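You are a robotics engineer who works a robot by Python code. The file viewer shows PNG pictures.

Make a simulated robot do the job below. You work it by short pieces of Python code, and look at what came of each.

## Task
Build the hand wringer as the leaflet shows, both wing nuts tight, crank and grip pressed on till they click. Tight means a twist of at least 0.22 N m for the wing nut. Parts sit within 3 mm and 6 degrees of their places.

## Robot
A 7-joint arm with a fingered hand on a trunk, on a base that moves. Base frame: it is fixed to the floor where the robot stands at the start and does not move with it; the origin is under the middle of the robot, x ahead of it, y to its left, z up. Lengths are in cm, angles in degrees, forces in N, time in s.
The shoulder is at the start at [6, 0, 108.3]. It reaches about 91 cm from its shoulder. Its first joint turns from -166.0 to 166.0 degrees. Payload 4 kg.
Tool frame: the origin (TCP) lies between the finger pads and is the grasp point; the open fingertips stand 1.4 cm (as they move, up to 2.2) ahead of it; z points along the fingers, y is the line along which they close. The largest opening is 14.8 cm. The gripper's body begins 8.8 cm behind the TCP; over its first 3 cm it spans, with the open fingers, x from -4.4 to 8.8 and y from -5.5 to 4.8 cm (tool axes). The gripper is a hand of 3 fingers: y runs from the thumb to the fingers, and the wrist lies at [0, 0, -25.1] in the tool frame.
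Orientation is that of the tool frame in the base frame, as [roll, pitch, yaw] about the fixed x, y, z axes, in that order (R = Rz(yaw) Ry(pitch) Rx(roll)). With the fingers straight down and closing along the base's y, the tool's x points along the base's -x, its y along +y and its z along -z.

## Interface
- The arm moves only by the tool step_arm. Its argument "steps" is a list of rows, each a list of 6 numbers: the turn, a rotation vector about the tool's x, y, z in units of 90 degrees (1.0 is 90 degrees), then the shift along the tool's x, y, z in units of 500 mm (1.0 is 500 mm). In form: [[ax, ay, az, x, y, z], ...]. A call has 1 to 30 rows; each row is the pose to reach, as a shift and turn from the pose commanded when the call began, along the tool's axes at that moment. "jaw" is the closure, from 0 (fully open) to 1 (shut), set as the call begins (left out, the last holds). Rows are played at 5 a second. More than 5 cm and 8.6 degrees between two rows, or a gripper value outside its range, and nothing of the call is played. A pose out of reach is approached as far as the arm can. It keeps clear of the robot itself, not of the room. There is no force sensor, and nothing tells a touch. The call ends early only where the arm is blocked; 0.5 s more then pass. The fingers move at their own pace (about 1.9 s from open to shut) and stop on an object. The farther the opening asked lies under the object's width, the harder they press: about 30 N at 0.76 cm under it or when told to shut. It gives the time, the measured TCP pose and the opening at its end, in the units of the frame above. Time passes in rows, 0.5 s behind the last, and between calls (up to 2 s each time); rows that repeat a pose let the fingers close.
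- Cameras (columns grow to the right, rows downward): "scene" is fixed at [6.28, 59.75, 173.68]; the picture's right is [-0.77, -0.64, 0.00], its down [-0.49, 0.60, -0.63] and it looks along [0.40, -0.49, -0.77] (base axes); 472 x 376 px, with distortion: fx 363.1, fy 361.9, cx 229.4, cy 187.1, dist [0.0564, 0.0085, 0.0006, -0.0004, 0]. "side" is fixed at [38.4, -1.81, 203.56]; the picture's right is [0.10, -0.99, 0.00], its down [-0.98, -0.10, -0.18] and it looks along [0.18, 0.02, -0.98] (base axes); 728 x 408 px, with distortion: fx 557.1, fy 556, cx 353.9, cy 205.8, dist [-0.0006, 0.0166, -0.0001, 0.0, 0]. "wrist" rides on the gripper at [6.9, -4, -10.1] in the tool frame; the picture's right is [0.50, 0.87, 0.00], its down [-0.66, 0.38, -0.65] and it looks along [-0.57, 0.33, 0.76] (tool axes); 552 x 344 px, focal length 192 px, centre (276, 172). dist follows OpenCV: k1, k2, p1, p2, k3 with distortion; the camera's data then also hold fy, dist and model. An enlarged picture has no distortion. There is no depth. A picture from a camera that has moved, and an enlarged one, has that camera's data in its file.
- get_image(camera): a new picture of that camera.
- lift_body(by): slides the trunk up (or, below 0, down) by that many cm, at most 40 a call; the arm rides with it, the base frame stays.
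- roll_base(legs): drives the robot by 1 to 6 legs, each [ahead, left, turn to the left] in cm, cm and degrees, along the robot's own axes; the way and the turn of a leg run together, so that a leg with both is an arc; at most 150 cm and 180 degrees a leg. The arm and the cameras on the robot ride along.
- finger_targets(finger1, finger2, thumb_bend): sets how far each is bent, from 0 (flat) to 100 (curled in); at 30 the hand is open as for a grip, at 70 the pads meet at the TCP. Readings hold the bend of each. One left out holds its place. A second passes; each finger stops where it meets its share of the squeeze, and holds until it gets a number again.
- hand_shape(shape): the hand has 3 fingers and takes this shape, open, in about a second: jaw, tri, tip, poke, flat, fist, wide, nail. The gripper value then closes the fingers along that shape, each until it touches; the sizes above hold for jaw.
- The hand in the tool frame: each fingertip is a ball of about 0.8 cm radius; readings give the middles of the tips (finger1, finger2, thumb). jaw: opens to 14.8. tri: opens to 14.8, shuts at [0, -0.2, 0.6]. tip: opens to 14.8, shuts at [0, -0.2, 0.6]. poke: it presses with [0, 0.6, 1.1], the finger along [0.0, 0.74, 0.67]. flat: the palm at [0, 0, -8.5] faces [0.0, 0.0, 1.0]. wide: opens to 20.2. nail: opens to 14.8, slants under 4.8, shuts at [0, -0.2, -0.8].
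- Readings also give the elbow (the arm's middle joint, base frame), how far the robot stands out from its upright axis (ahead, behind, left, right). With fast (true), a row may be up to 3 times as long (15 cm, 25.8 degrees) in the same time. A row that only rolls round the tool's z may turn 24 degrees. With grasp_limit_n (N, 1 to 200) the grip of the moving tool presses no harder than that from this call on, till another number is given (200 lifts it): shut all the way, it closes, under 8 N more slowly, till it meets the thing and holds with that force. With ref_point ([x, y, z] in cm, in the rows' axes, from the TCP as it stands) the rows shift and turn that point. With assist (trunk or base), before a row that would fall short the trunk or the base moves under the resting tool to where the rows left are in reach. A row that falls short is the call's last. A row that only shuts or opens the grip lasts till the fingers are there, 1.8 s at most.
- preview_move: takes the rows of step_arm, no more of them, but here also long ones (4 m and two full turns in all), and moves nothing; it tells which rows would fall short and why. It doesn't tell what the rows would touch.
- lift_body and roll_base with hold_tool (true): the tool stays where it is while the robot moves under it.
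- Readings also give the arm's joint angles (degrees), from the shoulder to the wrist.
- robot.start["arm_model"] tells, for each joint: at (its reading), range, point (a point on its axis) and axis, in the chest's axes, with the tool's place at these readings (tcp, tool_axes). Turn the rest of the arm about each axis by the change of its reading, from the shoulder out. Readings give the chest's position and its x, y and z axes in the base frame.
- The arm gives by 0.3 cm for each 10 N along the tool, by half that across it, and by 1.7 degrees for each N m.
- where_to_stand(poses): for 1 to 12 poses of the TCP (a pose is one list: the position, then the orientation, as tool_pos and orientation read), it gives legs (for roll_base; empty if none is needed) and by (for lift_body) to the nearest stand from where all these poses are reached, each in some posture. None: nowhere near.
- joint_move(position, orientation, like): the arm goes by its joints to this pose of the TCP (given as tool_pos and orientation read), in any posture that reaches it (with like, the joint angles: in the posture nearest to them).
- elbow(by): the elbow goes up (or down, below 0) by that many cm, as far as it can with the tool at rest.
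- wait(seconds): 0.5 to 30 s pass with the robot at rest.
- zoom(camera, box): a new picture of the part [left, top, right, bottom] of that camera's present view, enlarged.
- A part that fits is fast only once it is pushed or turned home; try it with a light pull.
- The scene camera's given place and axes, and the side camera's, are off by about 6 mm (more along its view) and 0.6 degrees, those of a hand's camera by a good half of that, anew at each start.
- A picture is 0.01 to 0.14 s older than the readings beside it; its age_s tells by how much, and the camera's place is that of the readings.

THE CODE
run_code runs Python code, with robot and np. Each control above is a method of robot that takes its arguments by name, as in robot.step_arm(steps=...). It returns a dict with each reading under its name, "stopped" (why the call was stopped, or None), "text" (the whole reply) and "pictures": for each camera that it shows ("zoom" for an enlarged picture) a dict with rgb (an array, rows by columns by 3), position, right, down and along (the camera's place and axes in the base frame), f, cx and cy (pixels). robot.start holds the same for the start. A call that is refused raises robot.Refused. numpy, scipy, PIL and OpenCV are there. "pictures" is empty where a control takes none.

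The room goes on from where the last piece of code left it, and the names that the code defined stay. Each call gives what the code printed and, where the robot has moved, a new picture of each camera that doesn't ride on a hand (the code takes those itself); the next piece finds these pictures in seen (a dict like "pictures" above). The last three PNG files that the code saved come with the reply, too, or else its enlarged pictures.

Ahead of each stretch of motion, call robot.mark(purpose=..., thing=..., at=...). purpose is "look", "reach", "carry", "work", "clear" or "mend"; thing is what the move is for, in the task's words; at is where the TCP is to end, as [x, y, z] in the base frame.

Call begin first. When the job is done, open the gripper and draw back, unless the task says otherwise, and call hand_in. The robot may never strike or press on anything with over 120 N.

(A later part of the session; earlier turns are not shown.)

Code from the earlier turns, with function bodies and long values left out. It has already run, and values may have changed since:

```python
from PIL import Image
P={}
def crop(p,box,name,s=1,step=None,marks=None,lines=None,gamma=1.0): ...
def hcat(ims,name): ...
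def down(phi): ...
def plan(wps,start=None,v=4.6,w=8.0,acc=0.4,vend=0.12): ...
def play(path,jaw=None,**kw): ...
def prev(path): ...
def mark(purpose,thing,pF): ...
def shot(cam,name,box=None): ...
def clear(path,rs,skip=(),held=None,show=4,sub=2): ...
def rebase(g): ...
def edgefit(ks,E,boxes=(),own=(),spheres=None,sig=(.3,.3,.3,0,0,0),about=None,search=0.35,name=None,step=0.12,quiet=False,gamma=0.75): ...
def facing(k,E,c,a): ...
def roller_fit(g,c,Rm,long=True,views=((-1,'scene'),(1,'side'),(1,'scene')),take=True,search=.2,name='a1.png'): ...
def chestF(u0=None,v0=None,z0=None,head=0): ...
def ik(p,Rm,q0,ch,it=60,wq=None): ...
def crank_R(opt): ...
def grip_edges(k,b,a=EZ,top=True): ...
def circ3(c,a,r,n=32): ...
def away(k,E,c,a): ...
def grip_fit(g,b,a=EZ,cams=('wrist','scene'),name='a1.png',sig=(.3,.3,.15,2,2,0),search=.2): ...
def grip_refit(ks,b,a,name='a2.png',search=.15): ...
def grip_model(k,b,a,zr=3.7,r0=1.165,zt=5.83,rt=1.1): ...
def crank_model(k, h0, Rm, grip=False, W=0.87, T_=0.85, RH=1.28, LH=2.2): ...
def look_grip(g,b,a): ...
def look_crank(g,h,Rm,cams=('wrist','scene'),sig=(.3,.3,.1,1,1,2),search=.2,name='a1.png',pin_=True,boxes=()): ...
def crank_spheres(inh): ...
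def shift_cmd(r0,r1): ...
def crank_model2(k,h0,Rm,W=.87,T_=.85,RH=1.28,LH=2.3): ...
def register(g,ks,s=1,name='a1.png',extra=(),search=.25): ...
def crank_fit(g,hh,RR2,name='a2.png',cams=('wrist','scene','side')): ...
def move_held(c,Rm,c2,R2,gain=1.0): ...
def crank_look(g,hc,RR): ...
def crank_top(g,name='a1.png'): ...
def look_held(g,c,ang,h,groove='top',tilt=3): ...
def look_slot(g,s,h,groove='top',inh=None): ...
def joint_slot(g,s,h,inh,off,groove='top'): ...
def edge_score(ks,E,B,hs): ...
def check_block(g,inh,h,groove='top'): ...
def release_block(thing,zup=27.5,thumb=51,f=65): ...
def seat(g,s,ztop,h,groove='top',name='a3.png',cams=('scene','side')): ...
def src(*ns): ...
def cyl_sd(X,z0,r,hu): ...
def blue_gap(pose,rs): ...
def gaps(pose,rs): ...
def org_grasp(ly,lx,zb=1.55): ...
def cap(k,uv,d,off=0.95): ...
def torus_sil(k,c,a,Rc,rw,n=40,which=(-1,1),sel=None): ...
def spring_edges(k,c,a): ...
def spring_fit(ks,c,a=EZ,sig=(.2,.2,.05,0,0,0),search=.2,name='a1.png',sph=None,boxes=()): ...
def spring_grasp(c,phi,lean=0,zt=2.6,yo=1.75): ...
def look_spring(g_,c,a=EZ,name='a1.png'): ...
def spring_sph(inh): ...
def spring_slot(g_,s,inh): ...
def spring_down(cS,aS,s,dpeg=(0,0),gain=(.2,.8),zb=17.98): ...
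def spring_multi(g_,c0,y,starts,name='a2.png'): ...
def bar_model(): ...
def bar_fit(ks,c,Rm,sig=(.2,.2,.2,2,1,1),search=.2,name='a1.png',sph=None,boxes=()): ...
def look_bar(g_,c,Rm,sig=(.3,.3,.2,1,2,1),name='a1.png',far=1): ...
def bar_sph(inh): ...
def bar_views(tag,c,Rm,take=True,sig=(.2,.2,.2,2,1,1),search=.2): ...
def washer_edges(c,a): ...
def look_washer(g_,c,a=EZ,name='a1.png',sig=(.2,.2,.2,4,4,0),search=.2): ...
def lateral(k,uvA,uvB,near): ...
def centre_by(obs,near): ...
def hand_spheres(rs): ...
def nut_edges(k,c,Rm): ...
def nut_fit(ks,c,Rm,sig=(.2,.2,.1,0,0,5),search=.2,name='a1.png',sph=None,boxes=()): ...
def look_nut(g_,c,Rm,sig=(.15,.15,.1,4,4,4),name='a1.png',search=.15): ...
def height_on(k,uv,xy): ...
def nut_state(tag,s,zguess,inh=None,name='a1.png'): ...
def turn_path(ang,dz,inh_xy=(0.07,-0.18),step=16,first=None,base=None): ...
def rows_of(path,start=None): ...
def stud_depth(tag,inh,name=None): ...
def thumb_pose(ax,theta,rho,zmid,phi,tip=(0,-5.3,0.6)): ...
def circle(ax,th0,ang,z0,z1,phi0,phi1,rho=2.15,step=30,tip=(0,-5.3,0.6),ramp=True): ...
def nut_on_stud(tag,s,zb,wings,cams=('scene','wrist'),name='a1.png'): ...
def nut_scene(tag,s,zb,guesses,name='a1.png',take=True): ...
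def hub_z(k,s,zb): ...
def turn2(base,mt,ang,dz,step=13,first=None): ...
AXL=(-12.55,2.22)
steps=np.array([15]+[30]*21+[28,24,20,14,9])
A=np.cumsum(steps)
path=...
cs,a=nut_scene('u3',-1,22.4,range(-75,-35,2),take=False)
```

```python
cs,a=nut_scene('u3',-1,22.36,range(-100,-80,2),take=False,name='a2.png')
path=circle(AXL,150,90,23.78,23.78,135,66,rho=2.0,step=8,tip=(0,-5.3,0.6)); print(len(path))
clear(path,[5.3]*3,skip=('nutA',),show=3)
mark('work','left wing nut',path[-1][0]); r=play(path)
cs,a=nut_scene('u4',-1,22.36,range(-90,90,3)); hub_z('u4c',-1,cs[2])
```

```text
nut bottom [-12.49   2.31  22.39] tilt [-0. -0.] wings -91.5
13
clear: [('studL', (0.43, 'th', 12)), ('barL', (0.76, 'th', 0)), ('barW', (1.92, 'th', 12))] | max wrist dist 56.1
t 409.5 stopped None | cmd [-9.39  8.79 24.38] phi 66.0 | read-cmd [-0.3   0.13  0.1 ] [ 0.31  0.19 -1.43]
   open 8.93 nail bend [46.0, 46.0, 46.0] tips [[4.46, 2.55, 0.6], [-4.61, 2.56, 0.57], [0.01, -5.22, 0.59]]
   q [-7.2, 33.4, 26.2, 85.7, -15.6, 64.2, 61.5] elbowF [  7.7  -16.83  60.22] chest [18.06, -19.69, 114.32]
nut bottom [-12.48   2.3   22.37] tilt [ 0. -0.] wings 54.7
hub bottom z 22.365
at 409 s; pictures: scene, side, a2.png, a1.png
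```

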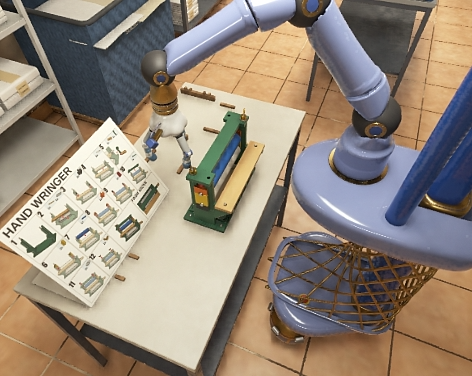

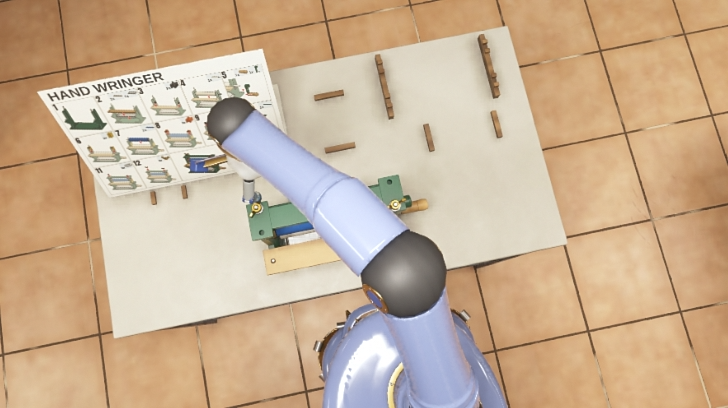

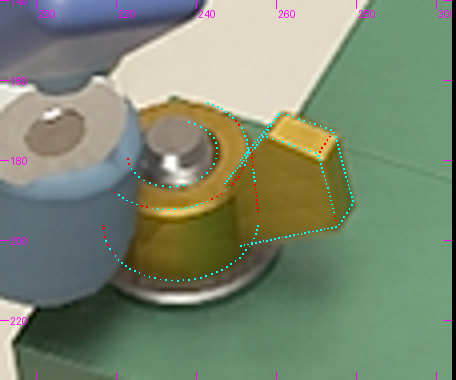

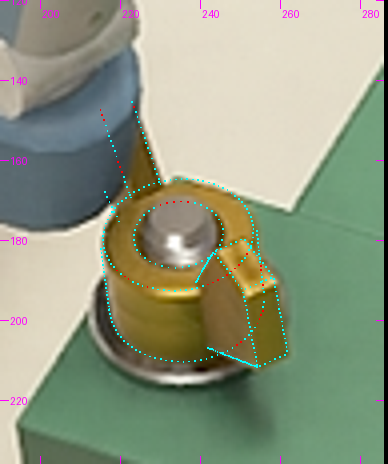

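```python
path=[thumb_pose(AXL,60-35*t,2.0-0.2*t,23.78,66-30*t) for t in (.08,.22,.38,.54,.69,.83,.94,1)]
mark('work','left wing nut',path[-1][0]); r=play(path)
cs,a=nut_scene('u5',-1,22.36,range(0,70,2)); hub_z('u5c',-1,cs[2])
```

```text
t 411.3 stopped None | cmd [-6.63  6.1  24.38] phi 36.0 | read-cmd [-0.09  0.76  0.03] [ 0.22  0.03 -2.03]
   open 8.92 nail bend [46.0, 46.0, 46.0] tips [[4.46, 2.55, 0.6], [-4.61, 2.56, 0.57], [-0.05, -5.33, 0.65]]
   q [-7.3, 27.2, 21.3, 94.5, -11.1, 59.9, 87.7] elbowF [  8.54 -19.28  62.66] chest [18.17, -19.63, 114.35]
nut bottom [-12.48   2.3   22.34] tilt [ 0. -0.] wings 33.0
hub bottom z 22.333
at 411 s; pictures: scene, side, a1.png
```

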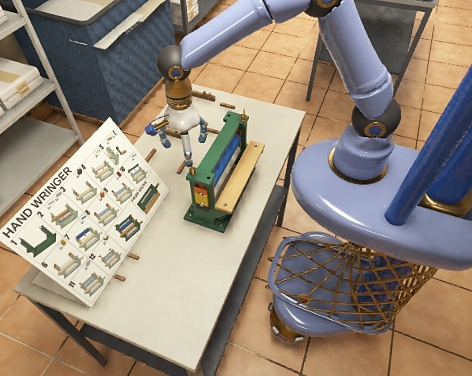

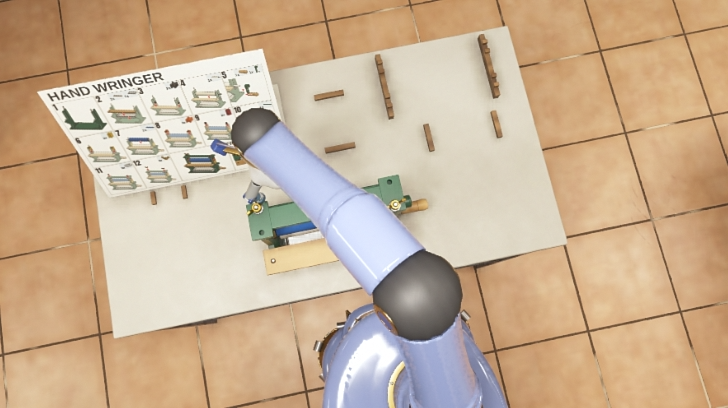

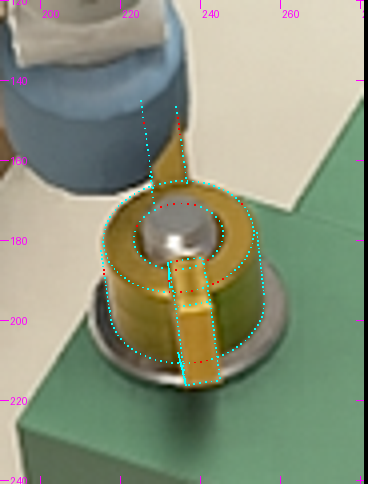

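```python
path=[thumb_pose(AXL,25-21*t,1.8-0.03*t,23.78,36-13*t) for t in (.15,.4,.65,.88,1)]
mark('work','left wing nut',path[-1][0]); r=play(path)
cs,a=nut_scene('u6',-1,22.34,range(0,70,2)); hub_z('u6c',-1,cs[2])
```

```text
t 412.8 stopped None | cmd [-5.91  4.41 24.38] phi 23.0 | read-cmd [-0.04  1.05  0.02] [ 0.82  0.11 -2.73]
   open 9.02 nail bend [46.0, 46.0, 45.0] tips [[4.46, 2.55, 0.6], [-4.61, 2.56, 0.57], [-0.05, -5.34, 0.68]]
   q [-8.7, 23.9, 18.4, 99.0, -9.1, 57.5, 99.8] elbowF [  8.54 -21.13  63.23] chest [18.3, -19.69, 114.32]
nut bottom [-12.48   2.3   22.35] tilt [ 0. -0.] wings 24.2
hub bottom z 22.336
at 413 s; pictures: scene, side, a1.png
```

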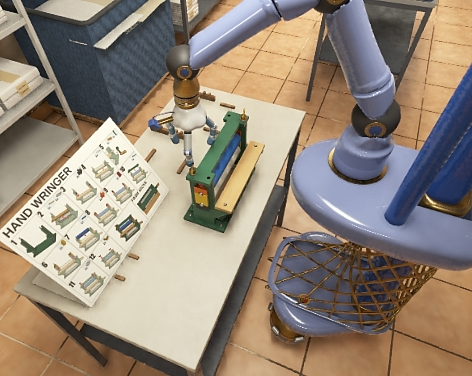

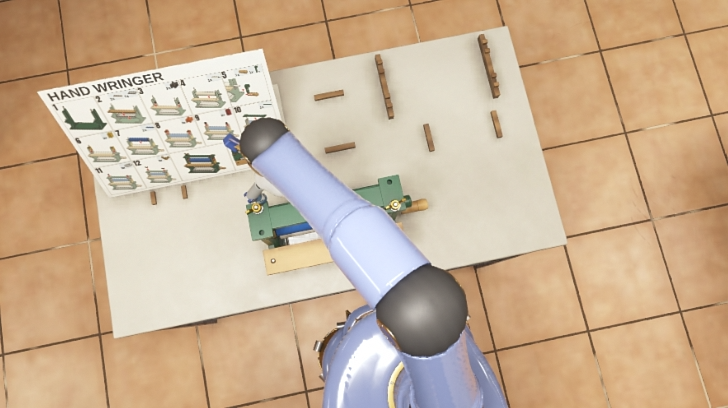

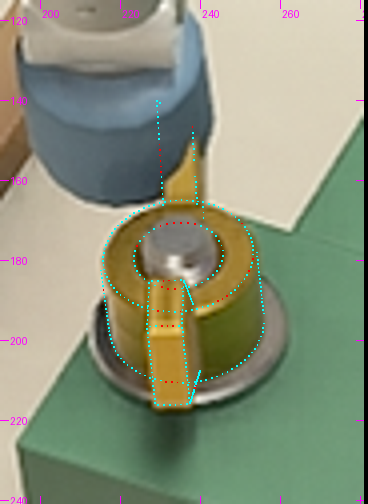

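```python
pu=[thumb_pose(AXL,th,rh,z,ph) for th,rh,z,ph in((16,1.8,23.78,23),(42,2.1,23.85,23),(58,2.6,24.3,24))]
pb=plan([dict(p=pu[-1][0]+[0,0.2,8],R=down(26),b=4),dict(p=[10,-14,41],R=down(40))],start=pu[-1]); print(len(pb))
clear(pu[-1:]+pb,[5.3]*3,skip=('nutA',),show=4); clear(pb[3:],[8.2]*3,skip=('nutA',),show=4); prev(pu+pb)
mark('clear','left wing nut',pb[-1][0]); r=play(pu+pb[:3]); r=play(pb[3:],jaw=0) if False else None
```

```text
11
clear: [('studL', (1.13, 'th', 0)), ('barL', (1.54, 'th', 0)), ('barW', (1.79, 'f2', 0)), ('postBL', (2.66, 'th', 0))] | max wrist dist 52.0
clear: [('studL', (9.83, 'th', 0)), ('barW', (10.9, 'f2', 0)), ('barL', (10.91, 'th', 0)), ('studR', (11.76, 'f2', 0))] | max wrist dist 49.6
14 rows; every row is in reach
fingertips at the last pose, as now bent (base frame): [[50.1, -6.6, 120.7], [45.3, -14.3, 120.7], [41.0, -6.1, 120.7]]
t 414.4 stopped None | cmd [-5.41  5.6  32.78] phi 26.6 | read-cmd [-0.03  0.09  0.03] [ 0.09  0.04 -0.37]
   open 9.0 nail bend [46.0, 46.0, 45.0] tips [[4.46, 2.55, 0.6], [-4.61, 2.56, 0.57], [-0.05, -5.34, 0.68]]
   q [-7.2, 20.2, 19.6, 89.1, -7.0, 71.8, 91.3] elbowF [  9.   -22.57  64.43] chest [18.17, -19.76, 114.27]
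at 414 s; pictures: scene, side
```

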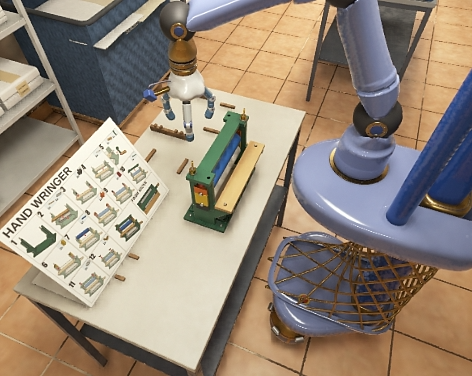

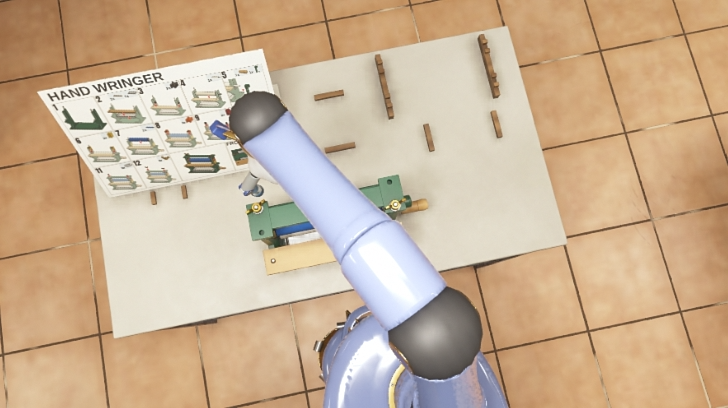

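```python
csL,aL=nut_scene('v1',-1,22.34,range(0,70,2),name='b1.png'); csR,aR=nut_scene('v2',1,22.37,range(-20,50,2),name='b2.png')
shot('wrist','vw0'); Image.fromarray(np.asarray(P['vw0']['rgb']).astype('uint8')).resize((1104,688),Image.BICUBIC).save('a1.png')
hcat([Image.open('b1.png'),Image.open('b2.png')],'a2.png')
pb=plan([dict(p=[14,-15,41],R=down(40))]); clear(pb,[8.2]*3,skip=('nutA',),show=3)
mark('clear','hand wringer',pb[-1][0]); r=play(pb,jaw=0)
```

```text
nut bottom [-12.48   2.3   22.36] tilt [ 0. -0.] wings 24.9
nut bottom [12.49 -2.32 22.39] tilt [0. 0.] wings 13.8
clear: [('studL', (7.61, 'th', 0)), ('barW', (9.35, 'f2', 0)), ('barL', (9.35, 'th', 0))] | max wrist dist 51.7
t 416.7 stopped None | cmd [ 14. -15.  41.] phi 40.0 | read-cmd [ 0.12 -0.01  0.14] [ 0.15  0.13 -0.33]
   open 14.73 nail bend [30.0, 30.0, 30.0] tips [[7.11, 4.13, 0.68], [-7.11, 4.02, 0.62], [-0.05, -8.17, 0.58]]
   q [7.9, -23.5, 1.9, 120.4, 1.0, 82.9, 43.8] elbowF [ 10.57 -47.47  66.32] chest [17.96, -19.74, 114.38]
at 417 s; pictures: scene, side, b2.png, a1.png, a2.png
```

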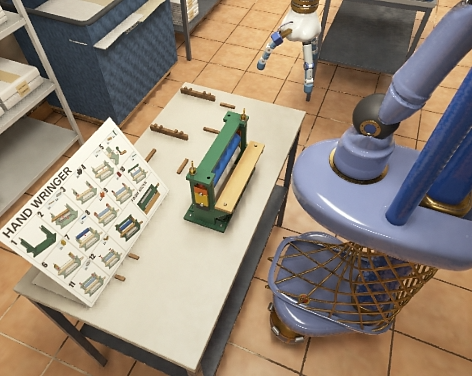

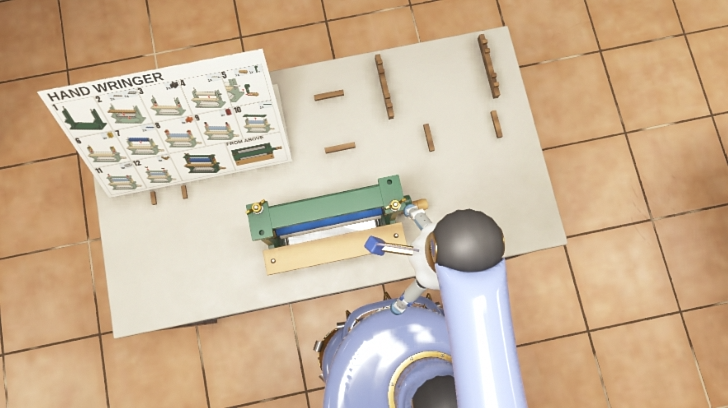

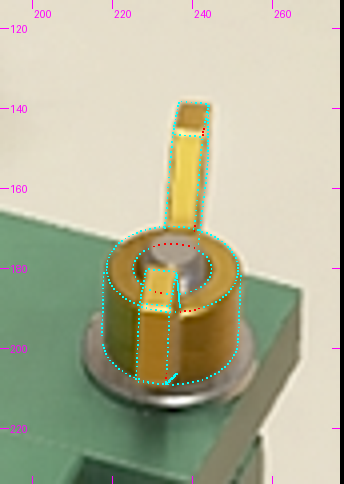

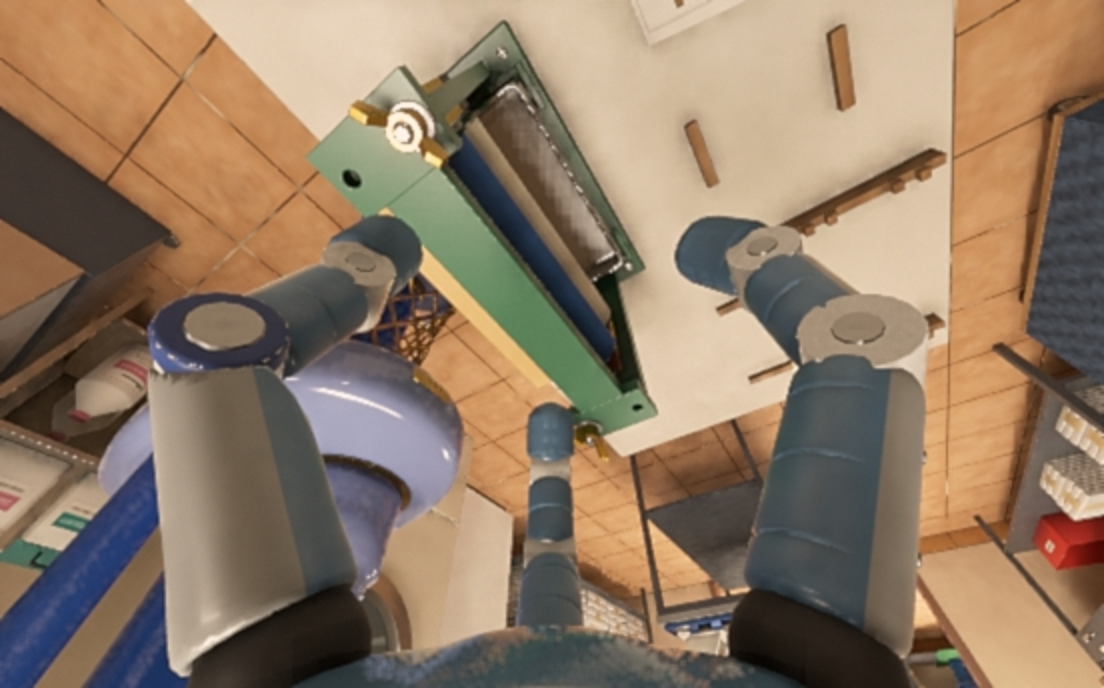

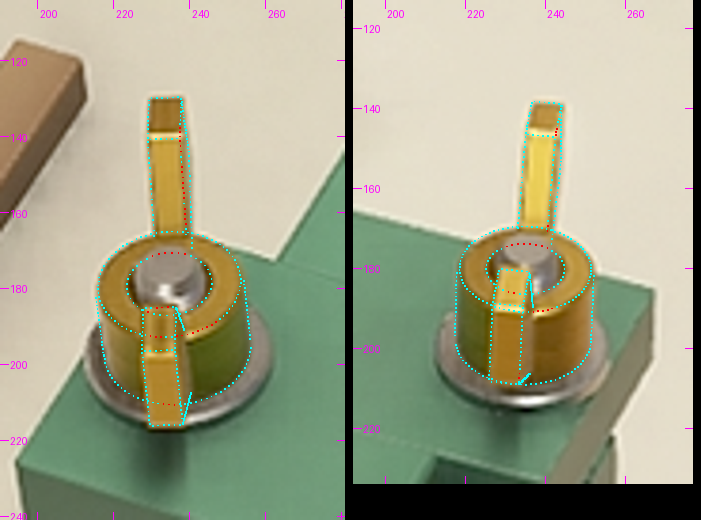

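```python
def big(k,s): 
    a=Image.fromarray(np.asarray(P[k]['rgb']).astype('uint8')); return a.resize((int(a.width*s),int(a.height*s)),Image.BICUBIC)
shot('scene','f1',[145,105,305,232]); shot('side','f2',[230,160,450,283]); shot('side','f3',[125,110,300,208]); shot('wrist','f4')
shot('scene','f5',[170,165,250,229])
hcat([big('f1',1.6),big('f5',1.6)],'a1.png'); hcat([big('f2',1.1),big('f3',1.1)],'a2.png'); big('f4',2).save('a3.png')
```

```text
at 417 s; pictures: a1.png, a2.png, a3.png
```

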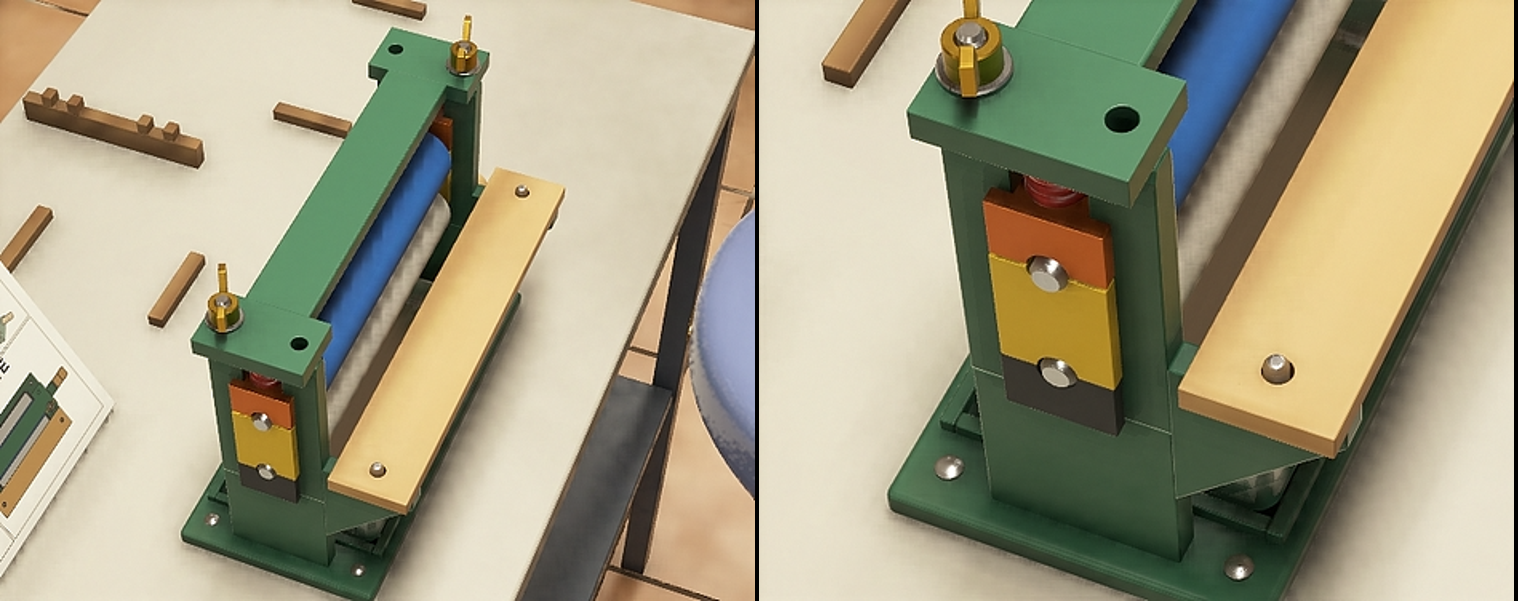

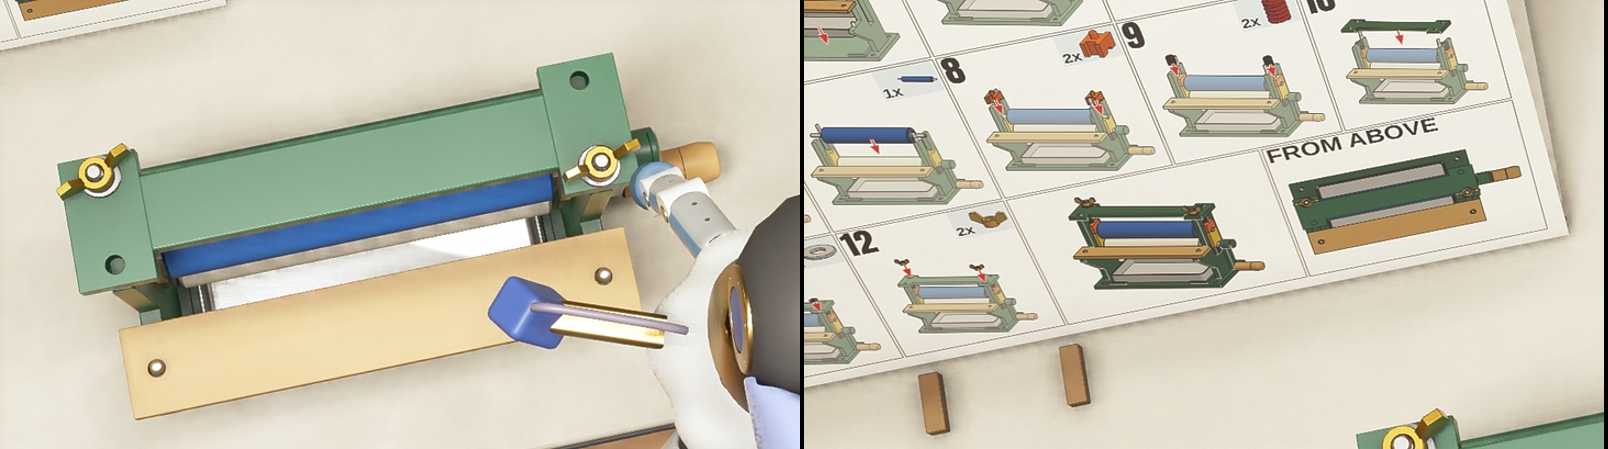

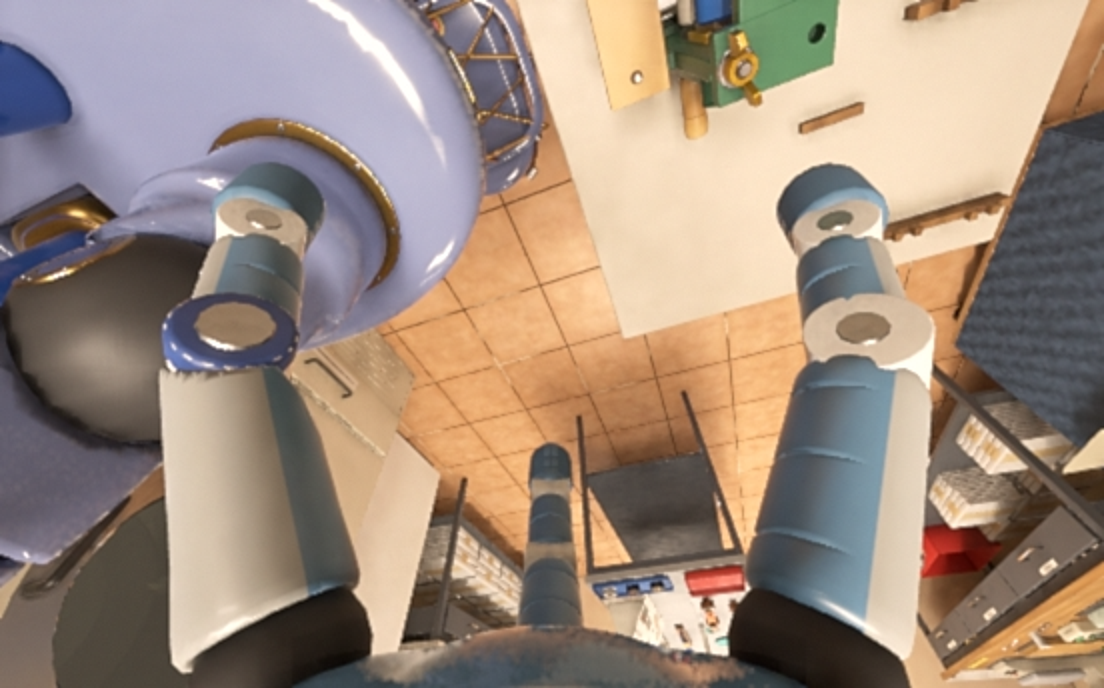

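Request:
hand_in()

```text
Handed in.
```

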